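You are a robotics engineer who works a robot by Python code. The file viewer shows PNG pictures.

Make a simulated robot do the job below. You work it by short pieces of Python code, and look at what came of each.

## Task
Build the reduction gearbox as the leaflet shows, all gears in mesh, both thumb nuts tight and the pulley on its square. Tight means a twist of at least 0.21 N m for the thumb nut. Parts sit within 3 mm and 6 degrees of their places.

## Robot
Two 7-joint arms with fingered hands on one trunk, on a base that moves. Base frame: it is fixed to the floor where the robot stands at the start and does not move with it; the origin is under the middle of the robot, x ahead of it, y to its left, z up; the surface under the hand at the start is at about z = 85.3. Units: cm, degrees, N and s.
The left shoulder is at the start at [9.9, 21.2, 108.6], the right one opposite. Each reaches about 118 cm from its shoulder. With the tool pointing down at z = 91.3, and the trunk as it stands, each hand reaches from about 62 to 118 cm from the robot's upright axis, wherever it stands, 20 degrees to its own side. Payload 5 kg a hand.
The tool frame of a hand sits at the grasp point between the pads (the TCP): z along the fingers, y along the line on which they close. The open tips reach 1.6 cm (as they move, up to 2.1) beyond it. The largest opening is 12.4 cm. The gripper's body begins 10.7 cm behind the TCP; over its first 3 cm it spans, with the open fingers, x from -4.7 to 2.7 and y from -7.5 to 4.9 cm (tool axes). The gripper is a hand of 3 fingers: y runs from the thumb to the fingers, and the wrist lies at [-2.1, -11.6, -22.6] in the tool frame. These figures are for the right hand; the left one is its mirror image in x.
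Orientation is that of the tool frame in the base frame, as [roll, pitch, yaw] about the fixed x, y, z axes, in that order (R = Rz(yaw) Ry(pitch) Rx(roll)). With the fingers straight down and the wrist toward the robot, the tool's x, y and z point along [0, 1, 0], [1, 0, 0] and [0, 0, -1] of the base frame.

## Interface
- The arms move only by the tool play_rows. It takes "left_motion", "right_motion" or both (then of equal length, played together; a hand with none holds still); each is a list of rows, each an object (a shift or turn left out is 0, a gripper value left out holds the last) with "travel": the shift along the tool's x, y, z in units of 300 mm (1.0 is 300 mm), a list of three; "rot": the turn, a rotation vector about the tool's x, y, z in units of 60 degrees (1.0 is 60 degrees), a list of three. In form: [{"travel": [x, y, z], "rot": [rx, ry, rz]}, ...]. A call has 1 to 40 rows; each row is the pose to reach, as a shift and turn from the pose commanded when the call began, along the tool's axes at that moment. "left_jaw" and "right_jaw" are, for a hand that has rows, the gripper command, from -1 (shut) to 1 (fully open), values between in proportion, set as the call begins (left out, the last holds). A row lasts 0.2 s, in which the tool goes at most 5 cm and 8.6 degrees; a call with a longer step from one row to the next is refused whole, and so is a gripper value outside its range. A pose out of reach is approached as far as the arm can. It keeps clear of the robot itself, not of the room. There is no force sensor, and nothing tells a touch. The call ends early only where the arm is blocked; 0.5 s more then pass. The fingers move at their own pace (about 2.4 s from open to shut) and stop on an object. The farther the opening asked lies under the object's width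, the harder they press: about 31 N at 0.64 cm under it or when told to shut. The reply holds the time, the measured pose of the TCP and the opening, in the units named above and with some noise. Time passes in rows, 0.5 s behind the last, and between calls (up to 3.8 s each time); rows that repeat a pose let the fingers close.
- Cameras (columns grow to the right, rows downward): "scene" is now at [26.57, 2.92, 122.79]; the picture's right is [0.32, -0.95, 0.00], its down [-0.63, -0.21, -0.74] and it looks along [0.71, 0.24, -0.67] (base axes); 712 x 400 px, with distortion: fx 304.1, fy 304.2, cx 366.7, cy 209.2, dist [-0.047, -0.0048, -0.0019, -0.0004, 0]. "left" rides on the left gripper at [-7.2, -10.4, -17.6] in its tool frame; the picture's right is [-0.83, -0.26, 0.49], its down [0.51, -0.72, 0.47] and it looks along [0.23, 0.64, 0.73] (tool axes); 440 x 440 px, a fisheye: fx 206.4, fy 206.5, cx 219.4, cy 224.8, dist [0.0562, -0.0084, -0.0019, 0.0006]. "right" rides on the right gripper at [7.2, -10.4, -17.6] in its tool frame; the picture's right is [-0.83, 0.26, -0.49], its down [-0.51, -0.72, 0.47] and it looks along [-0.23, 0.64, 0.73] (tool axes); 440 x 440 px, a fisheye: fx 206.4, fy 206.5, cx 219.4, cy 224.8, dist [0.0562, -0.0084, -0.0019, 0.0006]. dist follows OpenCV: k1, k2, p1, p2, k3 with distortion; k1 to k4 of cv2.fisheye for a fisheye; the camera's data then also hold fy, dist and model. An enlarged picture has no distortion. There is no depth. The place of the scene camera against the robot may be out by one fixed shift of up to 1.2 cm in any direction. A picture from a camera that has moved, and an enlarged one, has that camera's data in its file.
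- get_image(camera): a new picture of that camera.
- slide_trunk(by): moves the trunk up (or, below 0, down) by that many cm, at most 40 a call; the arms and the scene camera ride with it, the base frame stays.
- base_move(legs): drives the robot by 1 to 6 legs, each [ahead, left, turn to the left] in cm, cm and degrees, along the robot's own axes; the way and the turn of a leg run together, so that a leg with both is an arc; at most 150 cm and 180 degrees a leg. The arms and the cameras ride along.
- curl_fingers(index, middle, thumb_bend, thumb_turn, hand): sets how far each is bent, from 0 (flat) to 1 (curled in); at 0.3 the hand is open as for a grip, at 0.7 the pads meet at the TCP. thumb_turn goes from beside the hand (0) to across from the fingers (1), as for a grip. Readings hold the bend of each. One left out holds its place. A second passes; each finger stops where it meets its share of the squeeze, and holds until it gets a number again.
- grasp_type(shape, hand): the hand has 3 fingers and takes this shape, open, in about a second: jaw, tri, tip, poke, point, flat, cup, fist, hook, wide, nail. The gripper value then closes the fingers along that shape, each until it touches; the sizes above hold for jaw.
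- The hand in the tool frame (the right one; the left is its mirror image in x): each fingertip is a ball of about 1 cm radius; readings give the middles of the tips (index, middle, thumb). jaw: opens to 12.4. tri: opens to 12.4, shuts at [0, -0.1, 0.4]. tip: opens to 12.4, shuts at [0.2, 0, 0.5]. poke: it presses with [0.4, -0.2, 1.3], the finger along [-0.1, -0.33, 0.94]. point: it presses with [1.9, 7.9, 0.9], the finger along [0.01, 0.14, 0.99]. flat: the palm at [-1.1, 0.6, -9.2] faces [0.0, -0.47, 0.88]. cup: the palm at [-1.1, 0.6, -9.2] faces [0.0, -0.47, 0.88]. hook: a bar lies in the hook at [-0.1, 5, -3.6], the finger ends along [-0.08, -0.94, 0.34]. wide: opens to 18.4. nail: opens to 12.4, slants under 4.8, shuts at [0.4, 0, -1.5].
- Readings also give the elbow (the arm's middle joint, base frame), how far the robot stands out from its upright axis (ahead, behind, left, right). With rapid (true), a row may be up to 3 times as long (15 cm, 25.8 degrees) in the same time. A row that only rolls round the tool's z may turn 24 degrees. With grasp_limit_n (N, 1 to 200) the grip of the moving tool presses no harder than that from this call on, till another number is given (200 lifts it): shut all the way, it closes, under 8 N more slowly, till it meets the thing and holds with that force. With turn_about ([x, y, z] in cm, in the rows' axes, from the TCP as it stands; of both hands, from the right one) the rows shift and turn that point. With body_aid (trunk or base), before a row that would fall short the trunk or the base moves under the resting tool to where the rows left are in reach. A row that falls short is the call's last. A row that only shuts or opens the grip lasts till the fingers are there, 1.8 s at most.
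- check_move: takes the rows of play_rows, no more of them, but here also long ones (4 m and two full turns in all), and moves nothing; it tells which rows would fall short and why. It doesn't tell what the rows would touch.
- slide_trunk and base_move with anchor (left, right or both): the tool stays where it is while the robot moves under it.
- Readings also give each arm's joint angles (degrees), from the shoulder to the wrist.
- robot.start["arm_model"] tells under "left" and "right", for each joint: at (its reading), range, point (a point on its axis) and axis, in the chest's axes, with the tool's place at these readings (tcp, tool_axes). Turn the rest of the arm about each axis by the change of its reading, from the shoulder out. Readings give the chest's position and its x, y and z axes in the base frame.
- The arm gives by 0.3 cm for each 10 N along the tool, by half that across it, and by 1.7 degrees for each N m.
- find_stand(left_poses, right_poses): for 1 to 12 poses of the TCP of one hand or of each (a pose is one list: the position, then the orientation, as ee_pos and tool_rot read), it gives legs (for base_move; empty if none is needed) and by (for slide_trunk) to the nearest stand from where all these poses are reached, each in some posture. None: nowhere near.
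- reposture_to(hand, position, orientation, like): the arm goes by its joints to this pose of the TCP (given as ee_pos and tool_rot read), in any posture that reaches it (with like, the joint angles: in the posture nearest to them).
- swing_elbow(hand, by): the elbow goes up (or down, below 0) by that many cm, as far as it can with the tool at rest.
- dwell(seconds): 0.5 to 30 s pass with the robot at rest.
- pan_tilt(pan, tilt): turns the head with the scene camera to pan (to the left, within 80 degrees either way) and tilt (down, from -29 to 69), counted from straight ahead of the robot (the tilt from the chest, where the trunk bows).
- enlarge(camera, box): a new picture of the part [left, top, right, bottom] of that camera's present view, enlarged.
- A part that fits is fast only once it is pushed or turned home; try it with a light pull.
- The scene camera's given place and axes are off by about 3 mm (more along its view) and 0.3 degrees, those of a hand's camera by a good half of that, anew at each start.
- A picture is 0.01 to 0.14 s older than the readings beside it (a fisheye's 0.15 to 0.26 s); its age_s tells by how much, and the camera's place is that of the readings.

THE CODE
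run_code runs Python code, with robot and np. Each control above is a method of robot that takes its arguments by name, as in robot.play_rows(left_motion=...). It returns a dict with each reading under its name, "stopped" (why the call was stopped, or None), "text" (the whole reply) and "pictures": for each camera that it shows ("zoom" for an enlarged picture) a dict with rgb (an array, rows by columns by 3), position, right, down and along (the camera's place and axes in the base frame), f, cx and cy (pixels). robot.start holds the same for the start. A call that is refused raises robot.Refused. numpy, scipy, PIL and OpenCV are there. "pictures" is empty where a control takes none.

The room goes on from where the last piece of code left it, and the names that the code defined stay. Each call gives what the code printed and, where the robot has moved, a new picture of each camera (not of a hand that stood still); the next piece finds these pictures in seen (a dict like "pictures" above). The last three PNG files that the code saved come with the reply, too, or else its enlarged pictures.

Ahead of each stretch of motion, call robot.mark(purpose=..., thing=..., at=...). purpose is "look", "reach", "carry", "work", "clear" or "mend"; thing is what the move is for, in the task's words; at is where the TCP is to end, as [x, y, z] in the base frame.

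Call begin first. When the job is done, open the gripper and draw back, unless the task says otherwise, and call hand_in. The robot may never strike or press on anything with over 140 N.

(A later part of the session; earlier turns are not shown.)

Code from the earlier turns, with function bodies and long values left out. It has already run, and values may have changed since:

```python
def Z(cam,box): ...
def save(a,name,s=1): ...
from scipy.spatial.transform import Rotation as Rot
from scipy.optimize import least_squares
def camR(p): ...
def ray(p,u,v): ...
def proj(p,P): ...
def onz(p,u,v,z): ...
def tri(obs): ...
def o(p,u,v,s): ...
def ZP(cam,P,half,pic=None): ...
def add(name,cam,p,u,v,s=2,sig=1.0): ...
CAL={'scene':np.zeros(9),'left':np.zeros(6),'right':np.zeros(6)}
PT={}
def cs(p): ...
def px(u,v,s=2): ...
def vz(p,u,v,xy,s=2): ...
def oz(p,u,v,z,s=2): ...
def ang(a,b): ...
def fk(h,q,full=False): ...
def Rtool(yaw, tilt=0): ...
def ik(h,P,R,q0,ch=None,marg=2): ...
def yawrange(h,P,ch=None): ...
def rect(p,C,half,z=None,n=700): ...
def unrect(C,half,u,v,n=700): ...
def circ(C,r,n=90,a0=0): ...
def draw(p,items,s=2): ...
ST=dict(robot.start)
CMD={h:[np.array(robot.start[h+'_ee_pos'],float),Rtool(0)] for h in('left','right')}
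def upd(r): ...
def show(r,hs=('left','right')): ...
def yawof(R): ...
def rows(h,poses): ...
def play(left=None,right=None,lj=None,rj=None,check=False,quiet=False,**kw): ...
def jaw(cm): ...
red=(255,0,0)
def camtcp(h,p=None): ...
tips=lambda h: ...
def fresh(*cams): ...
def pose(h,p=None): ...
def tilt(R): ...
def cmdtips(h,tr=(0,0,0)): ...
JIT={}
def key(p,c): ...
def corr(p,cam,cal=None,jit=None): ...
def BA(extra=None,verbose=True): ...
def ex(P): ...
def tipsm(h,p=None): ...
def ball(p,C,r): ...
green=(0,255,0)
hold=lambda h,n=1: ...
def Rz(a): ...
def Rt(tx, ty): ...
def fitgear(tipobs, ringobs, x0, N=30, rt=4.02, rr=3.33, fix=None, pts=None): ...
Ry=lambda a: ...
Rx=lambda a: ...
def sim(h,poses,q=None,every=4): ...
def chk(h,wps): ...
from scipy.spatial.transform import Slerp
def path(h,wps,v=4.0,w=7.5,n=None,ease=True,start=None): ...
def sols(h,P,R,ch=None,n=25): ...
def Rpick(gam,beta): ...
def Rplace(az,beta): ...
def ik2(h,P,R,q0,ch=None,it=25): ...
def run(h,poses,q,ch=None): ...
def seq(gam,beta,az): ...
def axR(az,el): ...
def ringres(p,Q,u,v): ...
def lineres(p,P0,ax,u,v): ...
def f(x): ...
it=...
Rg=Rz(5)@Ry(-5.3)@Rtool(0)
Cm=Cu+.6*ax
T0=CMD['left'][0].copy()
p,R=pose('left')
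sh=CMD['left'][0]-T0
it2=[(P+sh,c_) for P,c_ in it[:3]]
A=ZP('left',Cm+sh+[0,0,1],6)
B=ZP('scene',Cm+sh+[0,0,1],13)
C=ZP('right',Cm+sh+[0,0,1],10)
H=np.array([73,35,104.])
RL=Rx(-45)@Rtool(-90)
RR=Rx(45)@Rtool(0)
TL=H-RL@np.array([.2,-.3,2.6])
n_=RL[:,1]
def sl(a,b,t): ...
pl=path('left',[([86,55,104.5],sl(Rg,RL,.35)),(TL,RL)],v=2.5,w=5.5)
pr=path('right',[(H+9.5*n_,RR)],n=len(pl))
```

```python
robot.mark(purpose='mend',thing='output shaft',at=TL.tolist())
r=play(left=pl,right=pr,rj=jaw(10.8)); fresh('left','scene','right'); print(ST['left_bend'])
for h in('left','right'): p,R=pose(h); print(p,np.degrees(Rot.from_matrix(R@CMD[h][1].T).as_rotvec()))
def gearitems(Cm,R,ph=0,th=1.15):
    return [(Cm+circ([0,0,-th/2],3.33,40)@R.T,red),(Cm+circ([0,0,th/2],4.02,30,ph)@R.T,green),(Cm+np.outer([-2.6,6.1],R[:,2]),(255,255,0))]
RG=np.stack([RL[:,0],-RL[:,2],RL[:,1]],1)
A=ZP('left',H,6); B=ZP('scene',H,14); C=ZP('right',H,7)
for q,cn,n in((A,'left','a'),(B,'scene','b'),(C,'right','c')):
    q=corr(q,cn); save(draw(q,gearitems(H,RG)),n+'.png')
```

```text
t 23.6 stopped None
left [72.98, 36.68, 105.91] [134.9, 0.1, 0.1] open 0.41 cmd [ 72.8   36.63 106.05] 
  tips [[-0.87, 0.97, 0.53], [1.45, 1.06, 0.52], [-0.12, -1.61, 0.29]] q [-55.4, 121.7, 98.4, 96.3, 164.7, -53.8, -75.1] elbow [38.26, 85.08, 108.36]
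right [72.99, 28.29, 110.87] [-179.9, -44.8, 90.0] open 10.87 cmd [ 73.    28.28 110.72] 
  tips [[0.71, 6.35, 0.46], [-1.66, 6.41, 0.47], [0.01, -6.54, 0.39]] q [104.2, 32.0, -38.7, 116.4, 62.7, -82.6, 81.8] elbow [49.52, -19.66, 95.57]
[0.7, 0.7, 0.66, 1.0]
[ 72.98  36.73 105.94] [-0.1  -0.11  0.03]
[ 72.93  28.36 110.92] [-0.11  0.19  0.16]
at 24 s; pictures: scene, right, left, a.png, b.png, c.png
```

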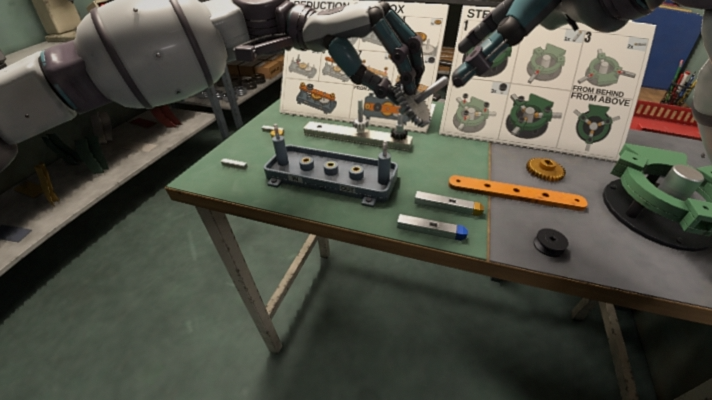

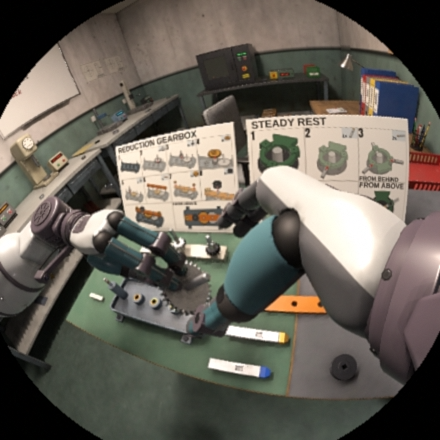

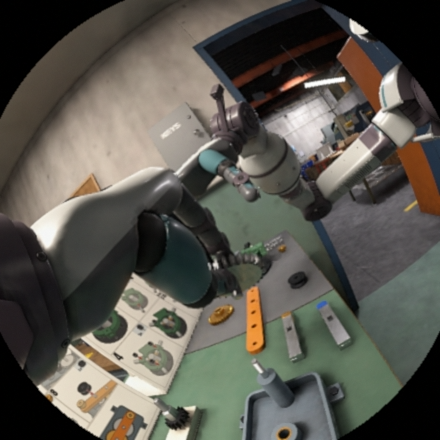

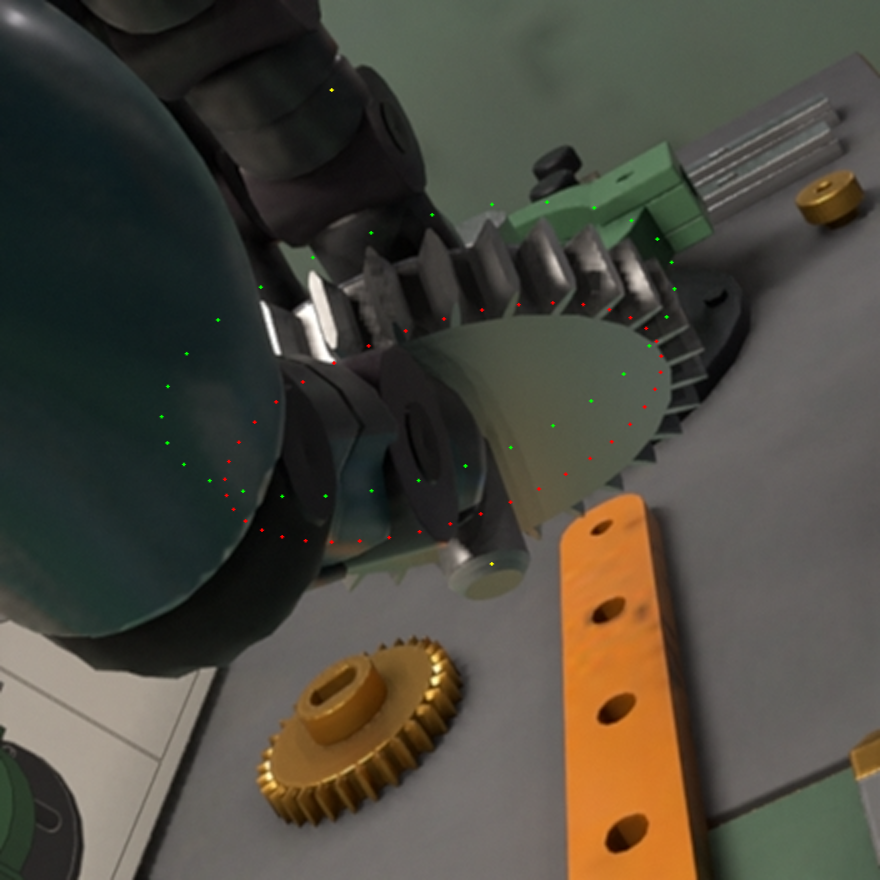

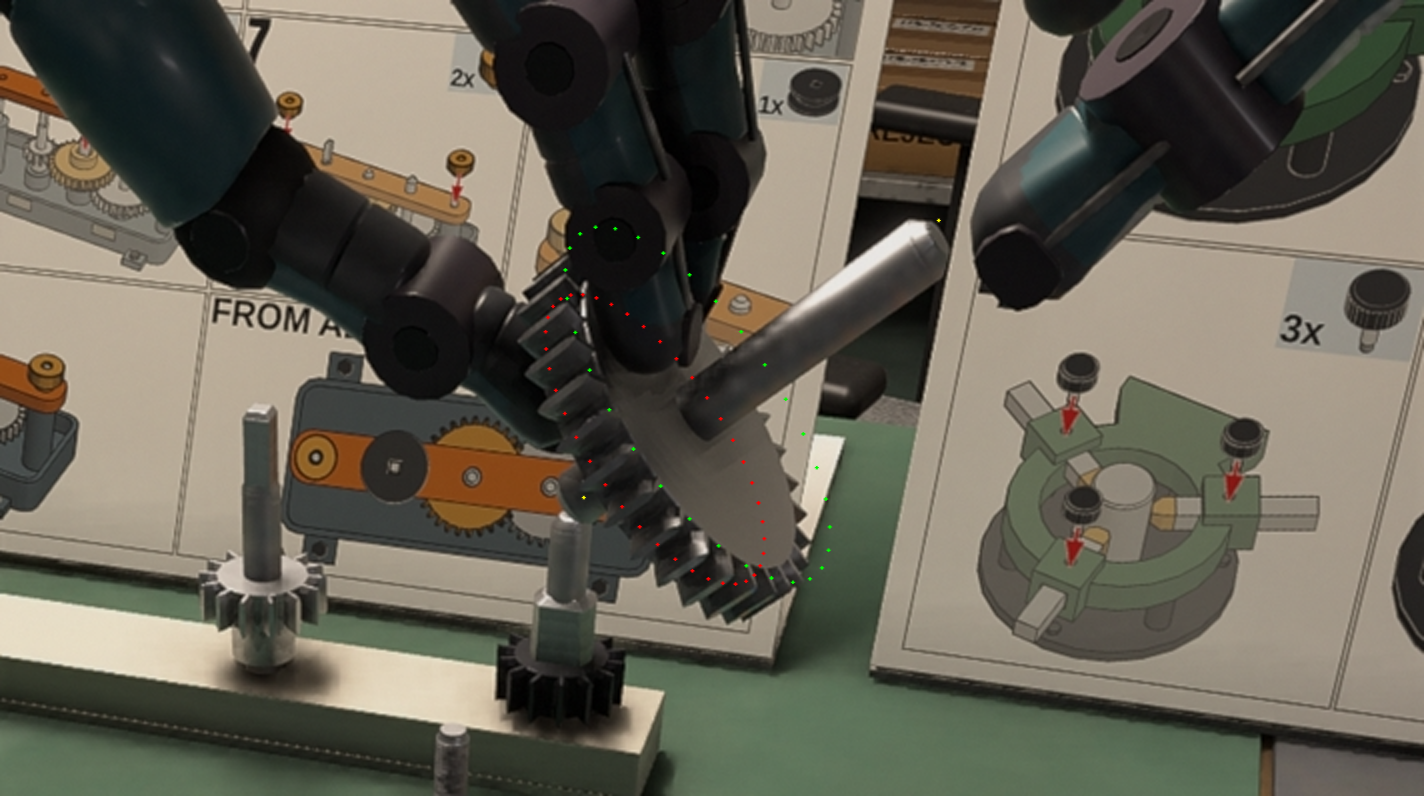

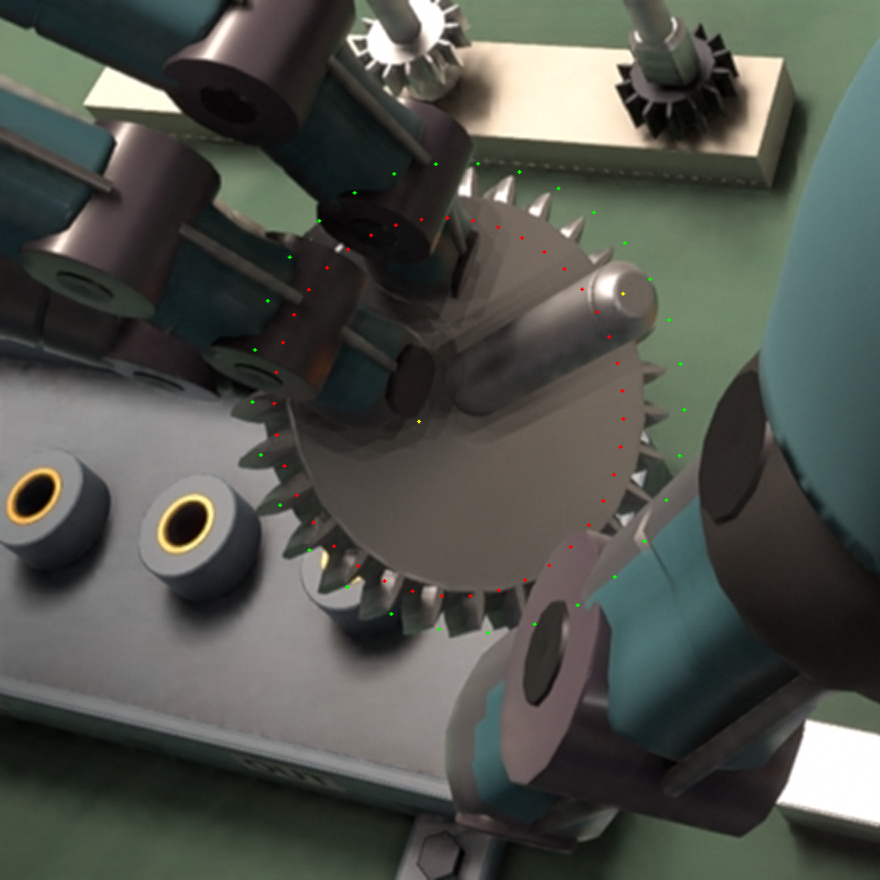

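```python
add('bIN','right',C,34,497);add('bMID','right',C,186,523);add('rackB','right',C,757,157);add('rackA','right',C,785,58);add('rackC','right',C,84,106)
add('inTop','scene',B,260,409);add('midTop','scene',B,568,517);add('studR','scene',B,451,731);add('rackA','scene',B,662,692)
add('bar5','left',A,601,527);add('bar4','left',A,609,610);add('bar3','left',A,616,708);add('bar2','left',A,627,832);add('nutR','left',A,824,187);add('wheel','left',A,333,683)
BA(ex,verbose=False); print(CAL,[JIT[key(q,c_)] for q,c_ in((A,'left'),(B,'scene'),(C,'right'))]); print({k:PT[k] for k in['bIN','bMID','bOUT','nutR','wheel','bar3','midTop']})
a=corr(A,'left'); b=corr(B,'scene'); c=corr(C,'right')
def fitpart(R0,x0,rings,points,prior=None):
    # x: centre(3), tilt about local x,y (deg); rings: (pic,r,h,[(u,v)..],scale); points: (pic,h,u,v,scale)
    def mk(x): return R0@Rot.from_rotvec(np.radians([x[3],x[4],0])).as_matrix()
    def f(x):
        R=mk(x); r=[]
        for p,rad,h,uv,s in rings:
            Q=x[:3]+circ([0,0,h],rad,720)@R.T; r+=[ringres(p,Q,*px(u,v,s)) for u,v in uv]
        for p,h,u,v,s in points: r+=list(proj(p,x[:3]+h*R[:,2])-px(u,v,s))
        if prior is not None: r+=list((x-np.array(x0))*prior)
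        return np.array(r)
    s=least_squares(f,np.array(x0,float)); return s.x,mk(s.x),s.fun
for th in(1.0,1.1,1.2,1.3):
    x,R,res=fitpart(RG,list(H)+[0,0],[(c,3.33,th/2,[(290,410),(300,470),(350,550),(440,589),(520,585),(600,530),(642,420),(500,201),(560,230)],2),(b,3.33,th/2,[(795,530),(765,566),(700,535),(640,460),(605,385),(780,460)],2),(a,3.33,-th/2,[(560,315),(640,335),(670,385),(650,445),(600,490),(540,520),(450,328)],2)],[(c,th/2+5.55,623,293,2),(b,th/2+5.55,930,238,2),(a,-th/2-2.05,492,583,2)])
    print(th,x,R[:,2],np.sqrt(np.mean(res**2)))
print(res)
```

```text
{'scene': array([ 0.09, -0.06,  0.05,  0.07,  0.1 ,  0.16,  0.51, -0.44,  0.23]), 'left': array([-0.06, -0.03, -0.03,  0.07,  0.12,  0.03]), 'right': array([ 0.08,  0.07,  0.04,  0.05, -0.06, -0.04])} [array([-0.03, -0.01, -0.01,  0.01,  0.02, -0.  ]), array([ 0.01, -0.02,  0.01, -0.01, -0.01, -0.03]), array([-0.02, -0.02, -0.02, -0.02,  0.02, -0.02])]
{'bIN': array([74.23, 56.37, 88.34]), 'bMID': array([74.33, 50.87, 88.34]), 'bOUT': array([74.43, 45.38, 88.34]), 'nutR': array([ 68.3 , -17.59,  87.19]), 'wheel': array([90.9 ,  7.72, 87.79]), 'bar3': array([80.24, 14.35, 86.48]), 'midTop': array([91.04, 40.72, 93.49])}
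1.0 [ 73.    35.08 103.74   1.66   0.56] [ 0.01 -0.73  0.69] 3.2230228724699312
1.1 [ 72.97  35.1  103.78   1.8    0.44] [ 0.01 -0.73  0.68] 2.6925582287482515
1.2 [ 72.95  35.12 103.82   1.96   0.29] [ 0.01 -0.73  0.68] 2.267393836667082
1.3 [ 72.92  35.14 103.85   2.13   0.14] [ 0.   -0.73  0.68] 2.0135235163825516
[-0.75  1.79  4.23  1.27  1.71  2.02  1.72  2.61  2.75  1.43  0.39  1.37
  0.29 -1.85  0.31 -0.92 -0.11  0.46 -3.11 -3.34 -1.39 -1.28  0.89  4.37
  1.55  1.42  2.74  1.  ]
at 24 s; pictures: none, as the robot has not moved
```

```python
Hc=np.array([72.95,35.12,103.83]); RR2=Rx(47)@Rtool(0); print(RR2[:,2])
TR=Hc-RR2@np.array([-.25,.05,.5])
robot.mark(purpose='mend',thing='output shaft',at=TR.tolist())
r=play(right=path('right',[(TR-5*RR2[:,2],RR2),(TR,RR2)],v=[2,1.5])); fresh('left','scene','right')
for h in('left','right'): p,R=pose(h); print(p,np.degrees(Rot.from_matrix(R@CMD[h][1].T).as_rotvec()))
RG=np.stack([RR2[:,1],RR2[:,0],-RR2[:,2]],1)
A=ZP('left',Hc,7); B=ZP('scene',Hc,14); C=ZP('right',Hc,7)
for q,cn,n in((A,'left','a'),(B,'scene','b'),(C,'right','c')):
    q=corr(q,cn); save(draw(q,gearitems(Hc,RG,th=1.25)+[(ball(q,t,1),(0,200,255)) for t in tipsm('right')]),n+'.png')
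```

```text
[ 0.    0.73 -0.68]
t 25.6 stopped None
right [72.86, 35.04, 104.39] [-179.6, -47.0, 89.9] open 10.87 cmd [ 72.9   34.92 104.35] 
  tips [[0.71, 6.35, 0.46], [-1.66, 6.41, 0.47], [0.01, -6.54, 0.39]] q [98.8, 27.0, -43.3, 117.3, 53.1, -78.4, 85.5] elbow [49.62, -15.9, 90.78]
[ 72.97  36.73 105.93] [-0.1  -0.12  0.03]
[ 72.92  35.09 104.41] [0.02 0.26 0.04]
at 26 s; pictures: scene, right, a.png, b.png, c.png
```

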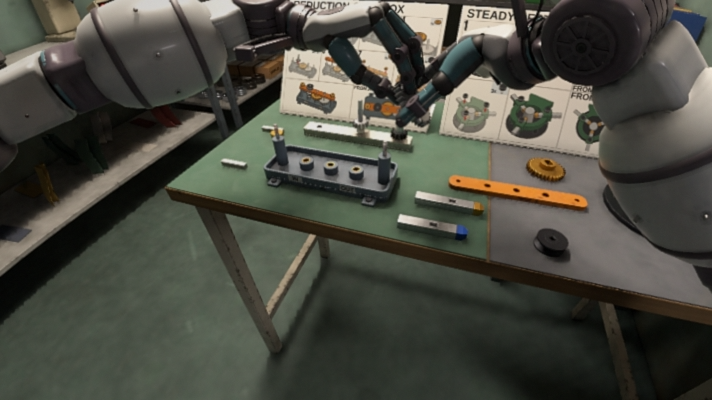

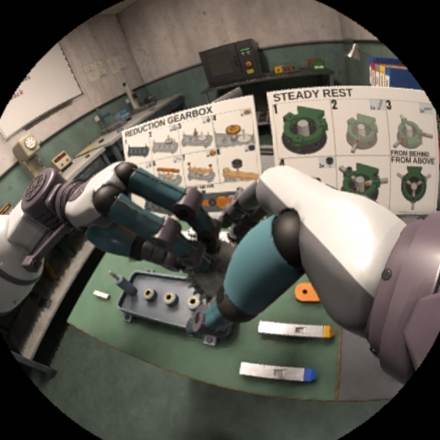

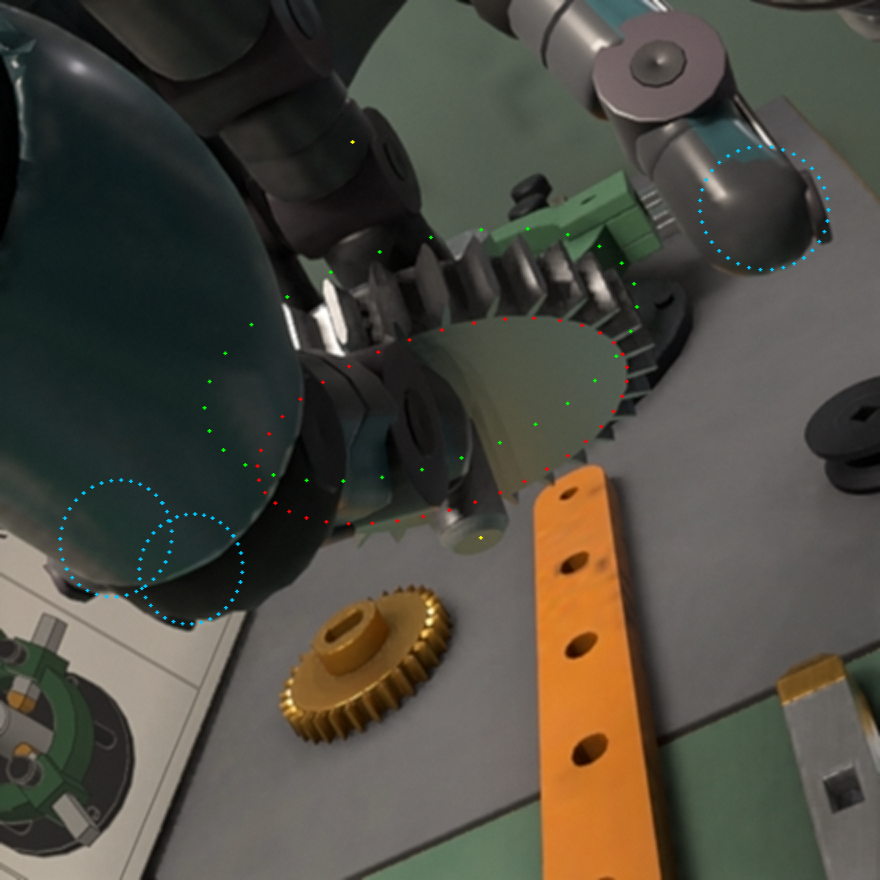

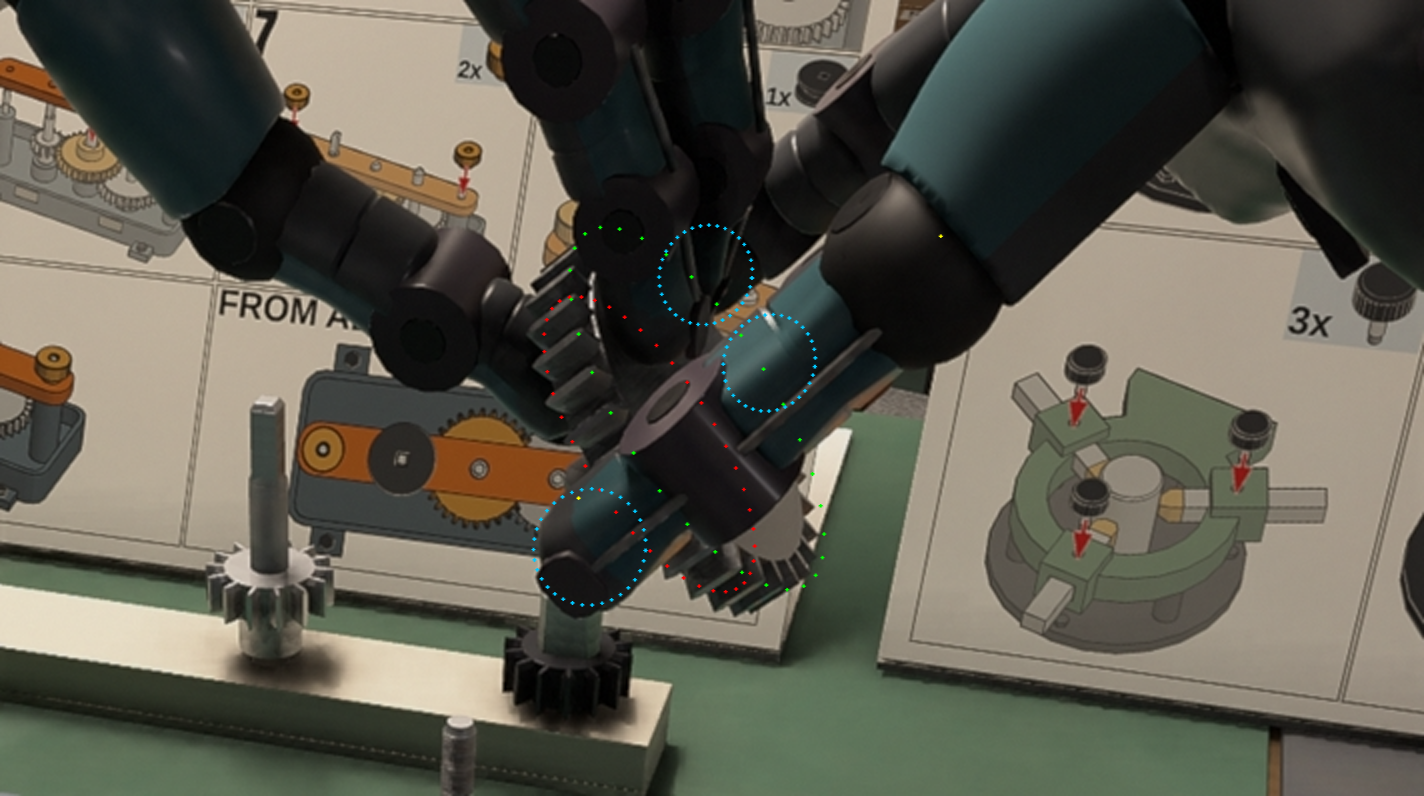

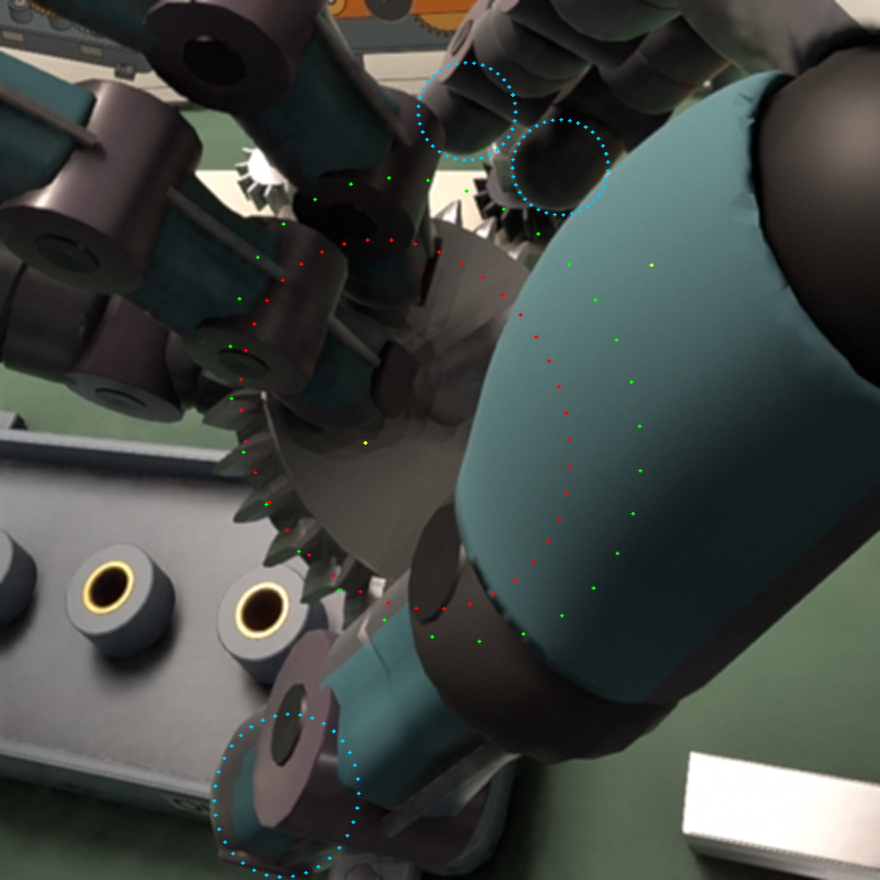

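```python
r=play(right=hold('right',1),rj=-1,grasp_limit_n=22); fresh('left','scene','right'); print(ST['right_bend'],ST['left_fingertips'])
for h in('left','right'): p,R=pose(h); print(p,np.degrees(Rot.from_matrix(R@CMD[h][1].T).as_rotvec()))
A=ZP('left',Hc,7); B=ZP('scene',Hc,14); C=ZP('right',Hc,7)
for q,cn,n in((A,'left','a'),(B,'scene','b'),(C,'right','c')):
    q=corr(q,cn); save(draw(q,gearitems(Hc,RG,th=1.25)+[(ball(q,t,1),(0,200,255)) for t in tipsm('right')]),n+'.png')
```

```text
t 27.5 stopped None
right [72.89, 35.02, 104.41] [-179.6, -47.0, 89.9] open 7.59 cmd [ 72.9   34.92 104.35] 
  tips [[0.88, 4.71, 0.55], [-1.55, 4.64, 0.48], [0.0, -4.88, 0.35]] q [98.8, 27.0, -43.3, 117.3, 53.1, -78.4, 85.5] elbow [49.62, -15.9, 90.78]
[0.46, 0.46, 0.45, 0.99] [[-0.87, 0.97, 0.53], [1.45, 1.06, 0.52], [-0.12, -1.61, 0.29]]
[ 72.97  36.73 105.93] [-0.09 -0.1   0.02]
[ 72.93  35.07 104.43] [0.02 0.24 0.02]
at 28 s; pictures: scene, right, a.png, b.png, c.png
```

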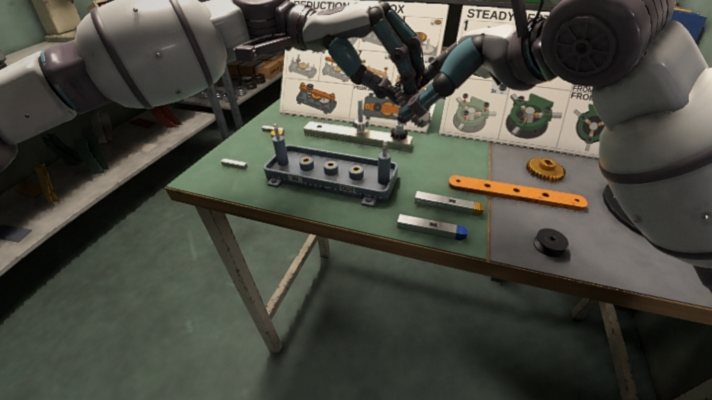

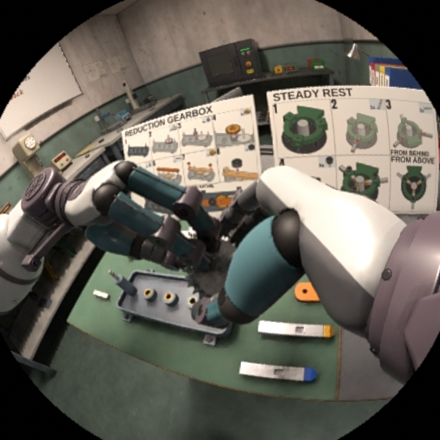

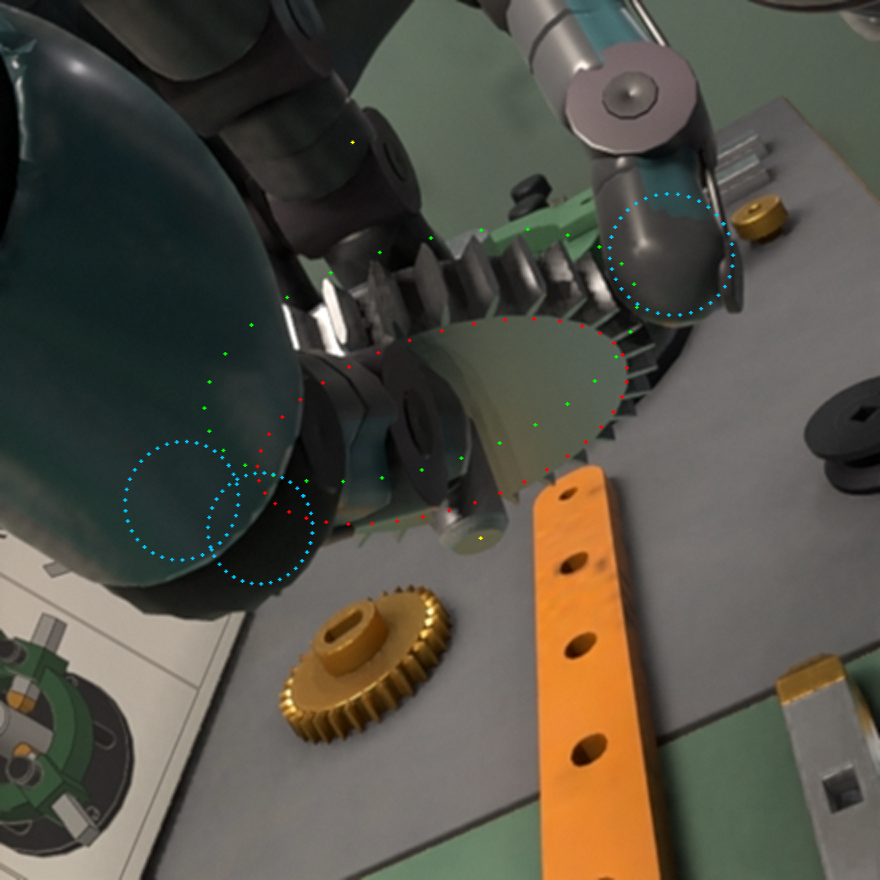

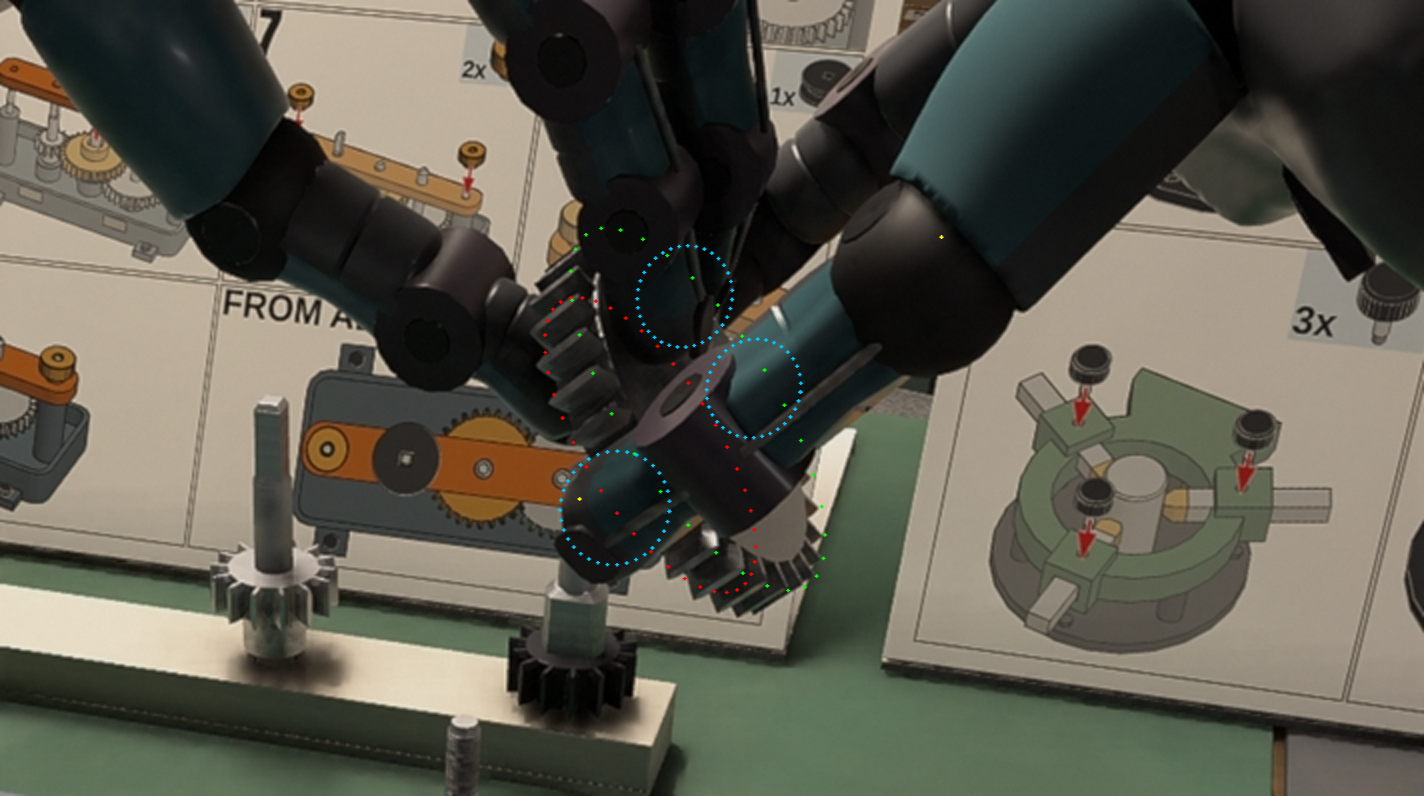

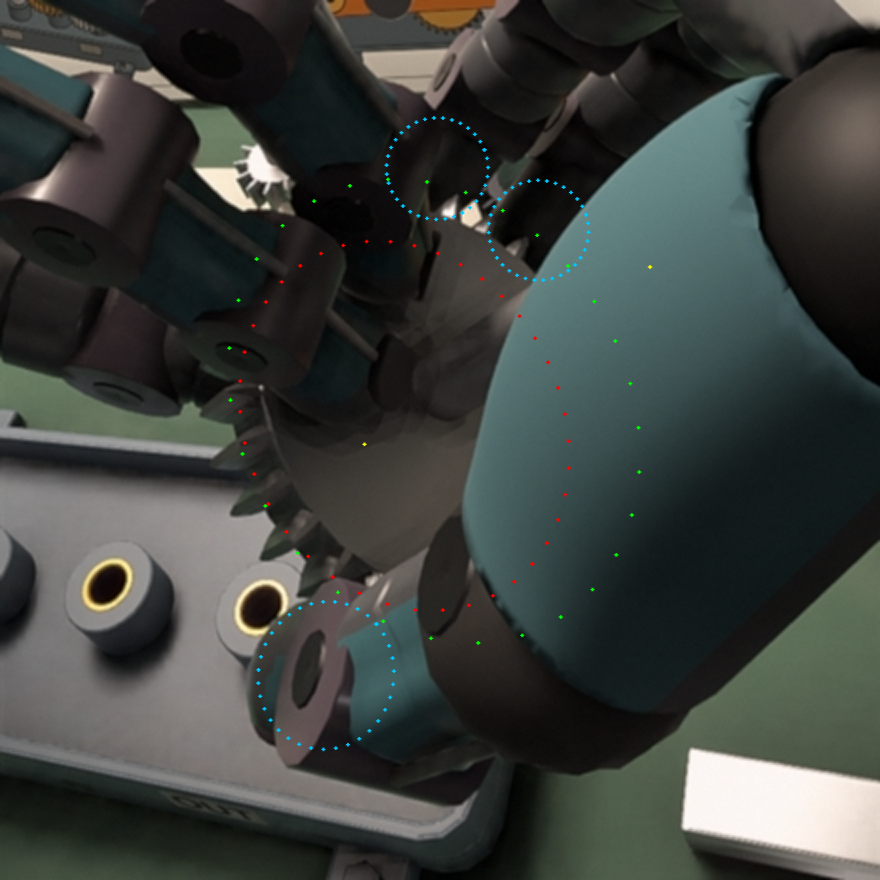

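```python
TL=CMD['left'][0].copy()
pl=hold('left',2)+path('left',[(TL-5.5*RL[:,2],RL),([73,52,109],RL),([73,62,104.5],RL)],v=[1.8,3.5,3.5])
bo=PT['bOUT']; off=np.array([-.33,.05,.5])
pre=np.array([bo[0],bo[1],93.65])-Rtool(0)@off; print(pre)
pr=hold('right',8)+path('right',[([pre[0],pre[1]-1.0,101.5],Rtool(0)),([pre[0],pre[1],98],Rtool(0)),(pre,Rtool(0))],v=[2,1.8,1.5],w=5.5)
c_=play(left=pl,right=pr,check=True)
if 'every row' in c_['text']:
    robot.mark(purpose='carry',thing='output shaft',at=pre.tolist())
    r=play(left=pl,right=pr,lj=jaw(3.4)); fresh('left','scene','right')
    for h in('left','right'): p,R=pose(h); print(p,np.degrees(Rot.from_matrix(R@CMD[h][1].T).as_rotvec()))
    G=np.array([bo[0],bo[1],93.65]); V=G-[0,0,2]
    A=ZP('left',V,8); B=ZP('scene',V,13); C=ZP('right',G,8)
    for q,cn,n in((A,'left','a'),(B,'scene','b'),(C,'right','c')):
        q=corr(q,cn); save(draw(q,gearitems(G,np.eye(3),th=1.25)+[(np.array([PT[k] for k in('bIN','bMID','bOUT','studR')]),(0,200,255))]),n+'.png')
```

```text
[74.38 45.71 94.15]
23 every row is in reach
left fingertips at the last pose, as now bent (base frame): [[72.1, 61.0, 104.8], [74.5, 61.0, 104.8], [72.9, 63.0, 103.1]]
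right fingertips at the last pose, as now bent (base frame): [[79.1, 46.7, 93.6], [79.0, 44.2, 93.6], [69.5, 45.8, 93.7]]
t 34.4 stopped None
left [73.02, 62.04, 104.59] [134.8, 0.0, 0.1] open 3.39 cmd [ 73.   62.  104.5] 
  tips [[-0.89, 2.66, 0.53], [1.6, 2.71, 0.5], [0.02, -2.85, 0.29]] q [-65.9, 112.6, 111.6, 77.2, 164.0, -82.9, -79.6] elbow [31.12, 89.06, 105.72]
right [74.39, 45.89, 94.15] [179.9, -0.1, 90.0] open 6.84 cmd [74.38 45.71 94.15] 
  tips [[0.75, 4.22, 0.47], [-1.55, 4.64, 0.48], [0.04, -4.62, 0.4]] q [125.3, 8.3, -79.7, 96.6, 53.0, -97.0, 82.3] elbow [57.49, 0.46, 109.0]
[ 72.99  61.91 104.53] [-0.18 -0.    0.07]
[74.3  45.99 94.31] [ 0.01 -0.09 -0.13]
at 34 s; pictures: scene, right, left, a.png, b.png, c.png
```

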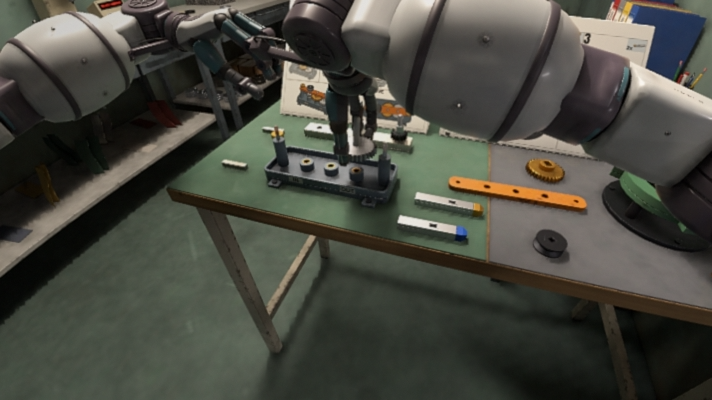

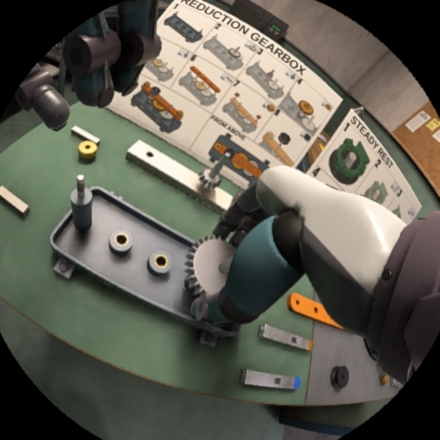

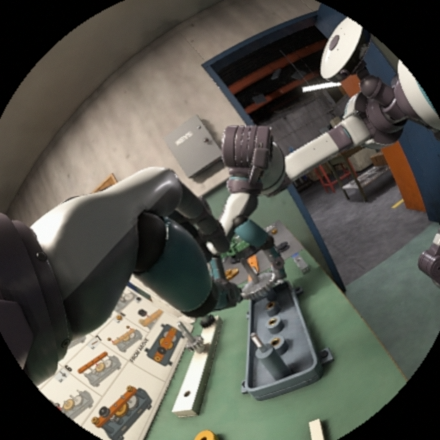

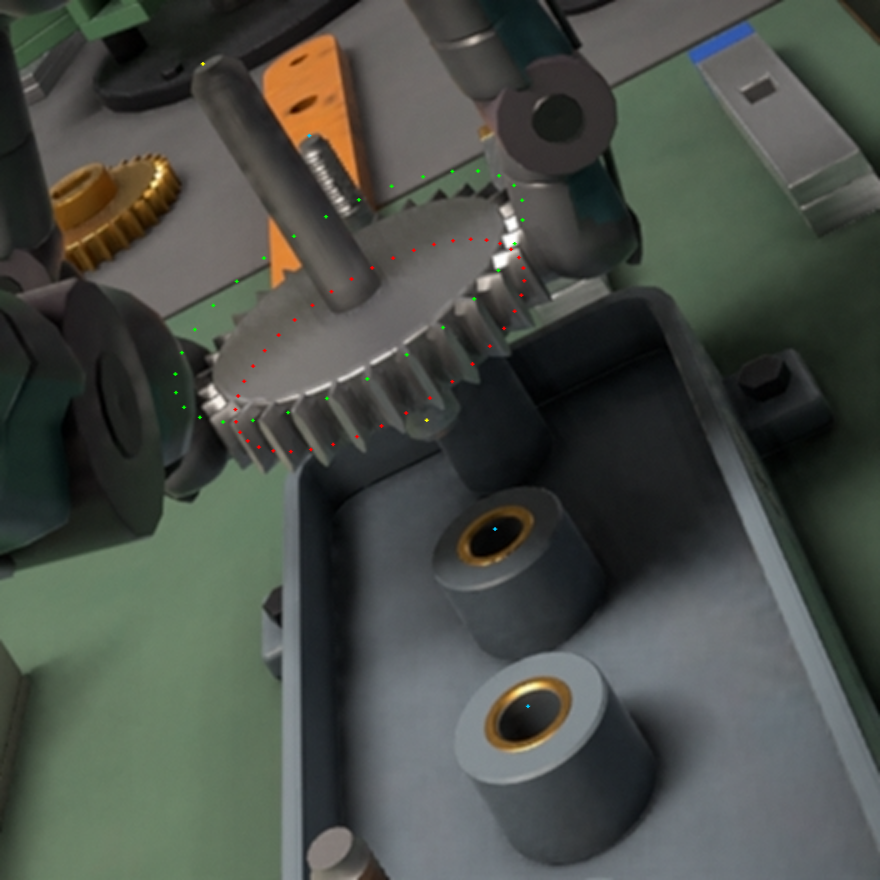

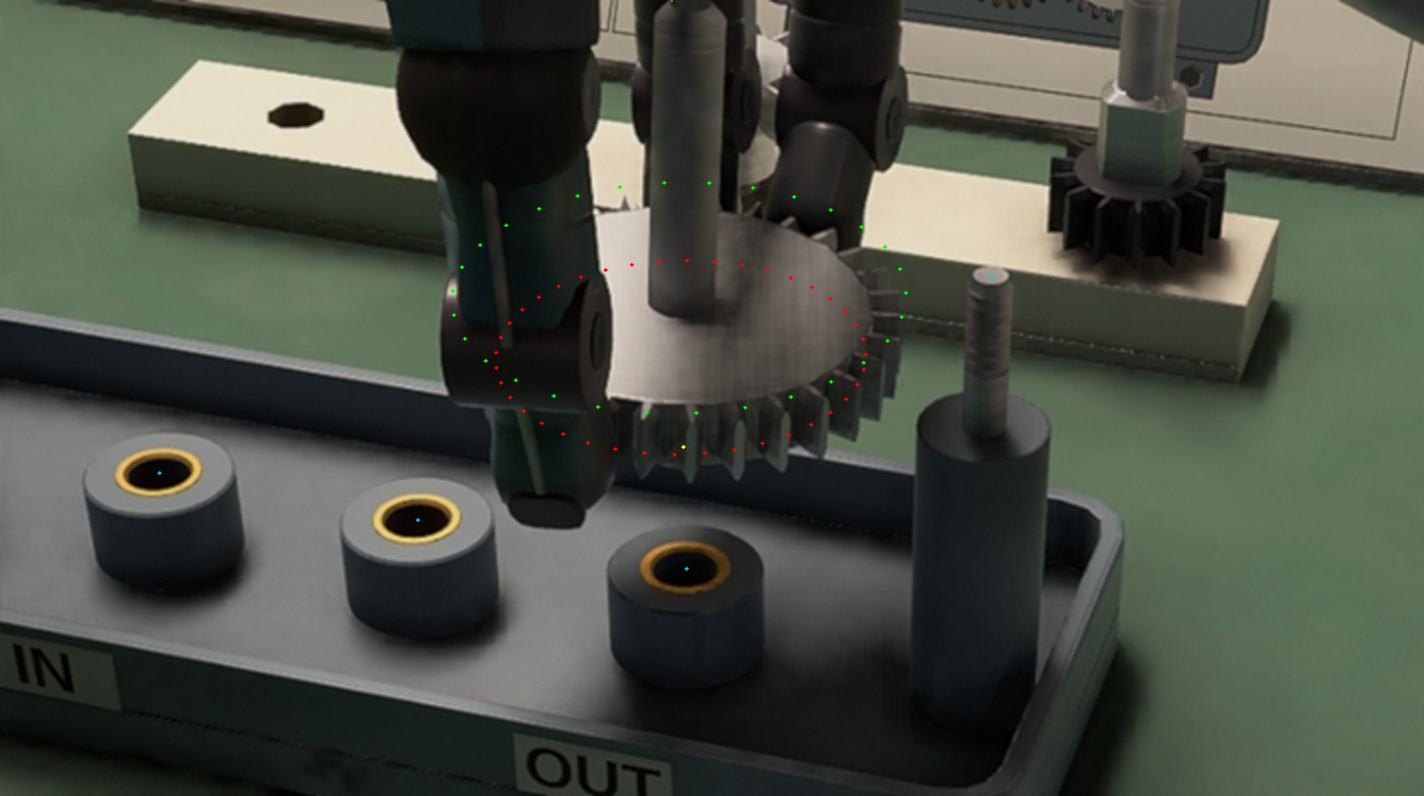

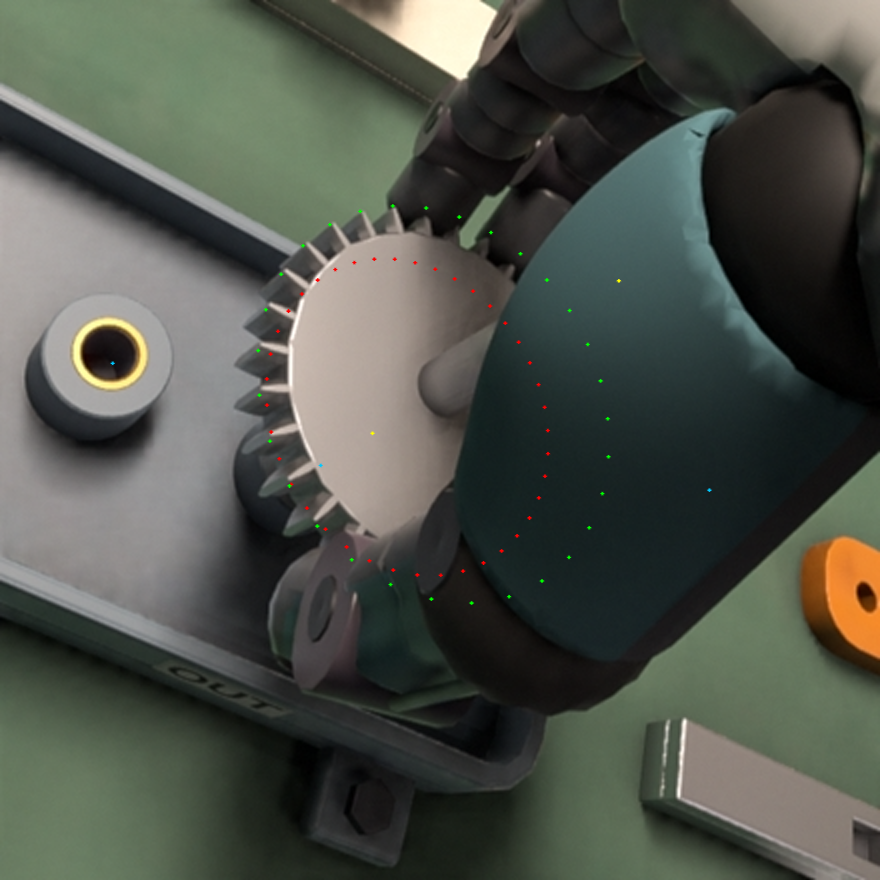

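```python
def refine(p,cam,marks,s=2,js=(.12,.12,.1,.06,.06,.1),sig=.7):
    k=key(p,cam); js=np.array(js)
    def f(j):
        q=corr(p,cam,None,{k:j})
        return np.concatenate([(proj(q,PT[n])-px(*uv,s))/sig for n,uv in marks.items()]+[j/js])
    r=least_squares(f,np.zeros(6)); JIT[k]=r.x; print('refine',cam,r.x,np.round(r.fun[:-6]*sig,1))
    return corr(p,cam)
a=refine(A,'left',dict(bOUT=(495,536),bMID=(528,713),studL=(331,848),studR=(313,141),bar4=(302,104),bar5=(298,60)))
b=refine(B,'scene',dict(bIN=(158,471),bMID=(416,518),bOUT=(684,566),studR=(990,275),rackH=(296,115),rackC=(129,133),rackA=(1279,221),rackB=(1245,305)))
c=corr(C,'right')
rA=(a,3.33,.625,[(213,375),(240,403),(310,393),(400,350),(470,290),(503,225),(480,198),(420,207),(280,285),(232,330)],2)
rB=(b,3.33,.625,[(872,315),(850,262),(790,226),(720,211),(610,213),(620,397),(700,404),(780,395),(845,365)],2)
rC=(c,3.33,.625,[(292,350),(300,430),(330,495),(365,530),(305,295),(345,250),(400,234),(460,246),(505,275)],2)
pA=[(a,6.15,214,63,2),(a,.625,350,287,2),(a,-2.65,432,420,2)]
for nm,rg_,pp in(('AB',[rA,rB],pA+[(b,.625,683,297,2)]),('ABC',[rA,rB,rC],pA+[(b,.625,683,297,2)])):
    x,R,res=fitpart(np.eye(3),list(G)+[0,0],rg_,pp); print(nm,x,'tip',x[:3]-2.65*R[:,2],np.round(res,1))
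print(PT['bOUT'])
it=gearitems(x[:3],R,th=1.25)+[(x[:3]+circ([0,0,.625],3.33,40)@R.T,(0,200,255))]+[(x[:3]+circ([0,0,h],.58,12)@R.T,(255,255,0)) for h in(-2.45,.625,5.9)]
save(draw(a,it),'a.png');save(draw(b,it),'b.png');save(draw(c,it),'c.png')
```

```text
refine left [-0.05 -0.05  0.13  0.02  0.03  0.04] [ 0.4 -0.7  0.5  0.  -0.1  0.1 -1.4 -0.5  0.4  0.8  0.2  0.4]
refine scene [-0.01 -0.04 -0.03 -0.01 -0.02  0.02] [-0.1 -0.   0.   0.   0.3  0.4 -0.   0.2  0.5 -0.2 -0.3  0.1 -0.4 -0.5
  0.  -0. ]
AB [74.31 45.21 93.5   1.64 -0.12] tip [74.32 45.29 90.85] [ 0.3  2.4  1.7  1.8  0.8  0.8  1.3 -1.7 -3.2 -1.4 -0.1 -0.1  0.2 -0.2
  1.3 -0.5 -0.2  1.4  2.2 -0.4  0.8  2.2  3.6  2.7  4.6  1.   2.7]
ABC [74.35 45.31 93.51  1.87 -0.48] tip [74.37 45.39 90.86] [-0.9  1.4  1.1  1.2  0.3  1.3  2.8 -0.4 -2.9 -1.6  2.3  0.7 -0.3 -1.5
 -0.7 -0.3  0.4  2.6  4.2  1.7  0.5  0.8 -0.8  4.2  4.9  3.8  2.6  1.7
 -0.5  1.1  1.5  4.7  1.6  6.2 -1.2  1.6]
[74.43 45.38 88.34]
at 34 s; pictures: a.png, b.png, c.png
```

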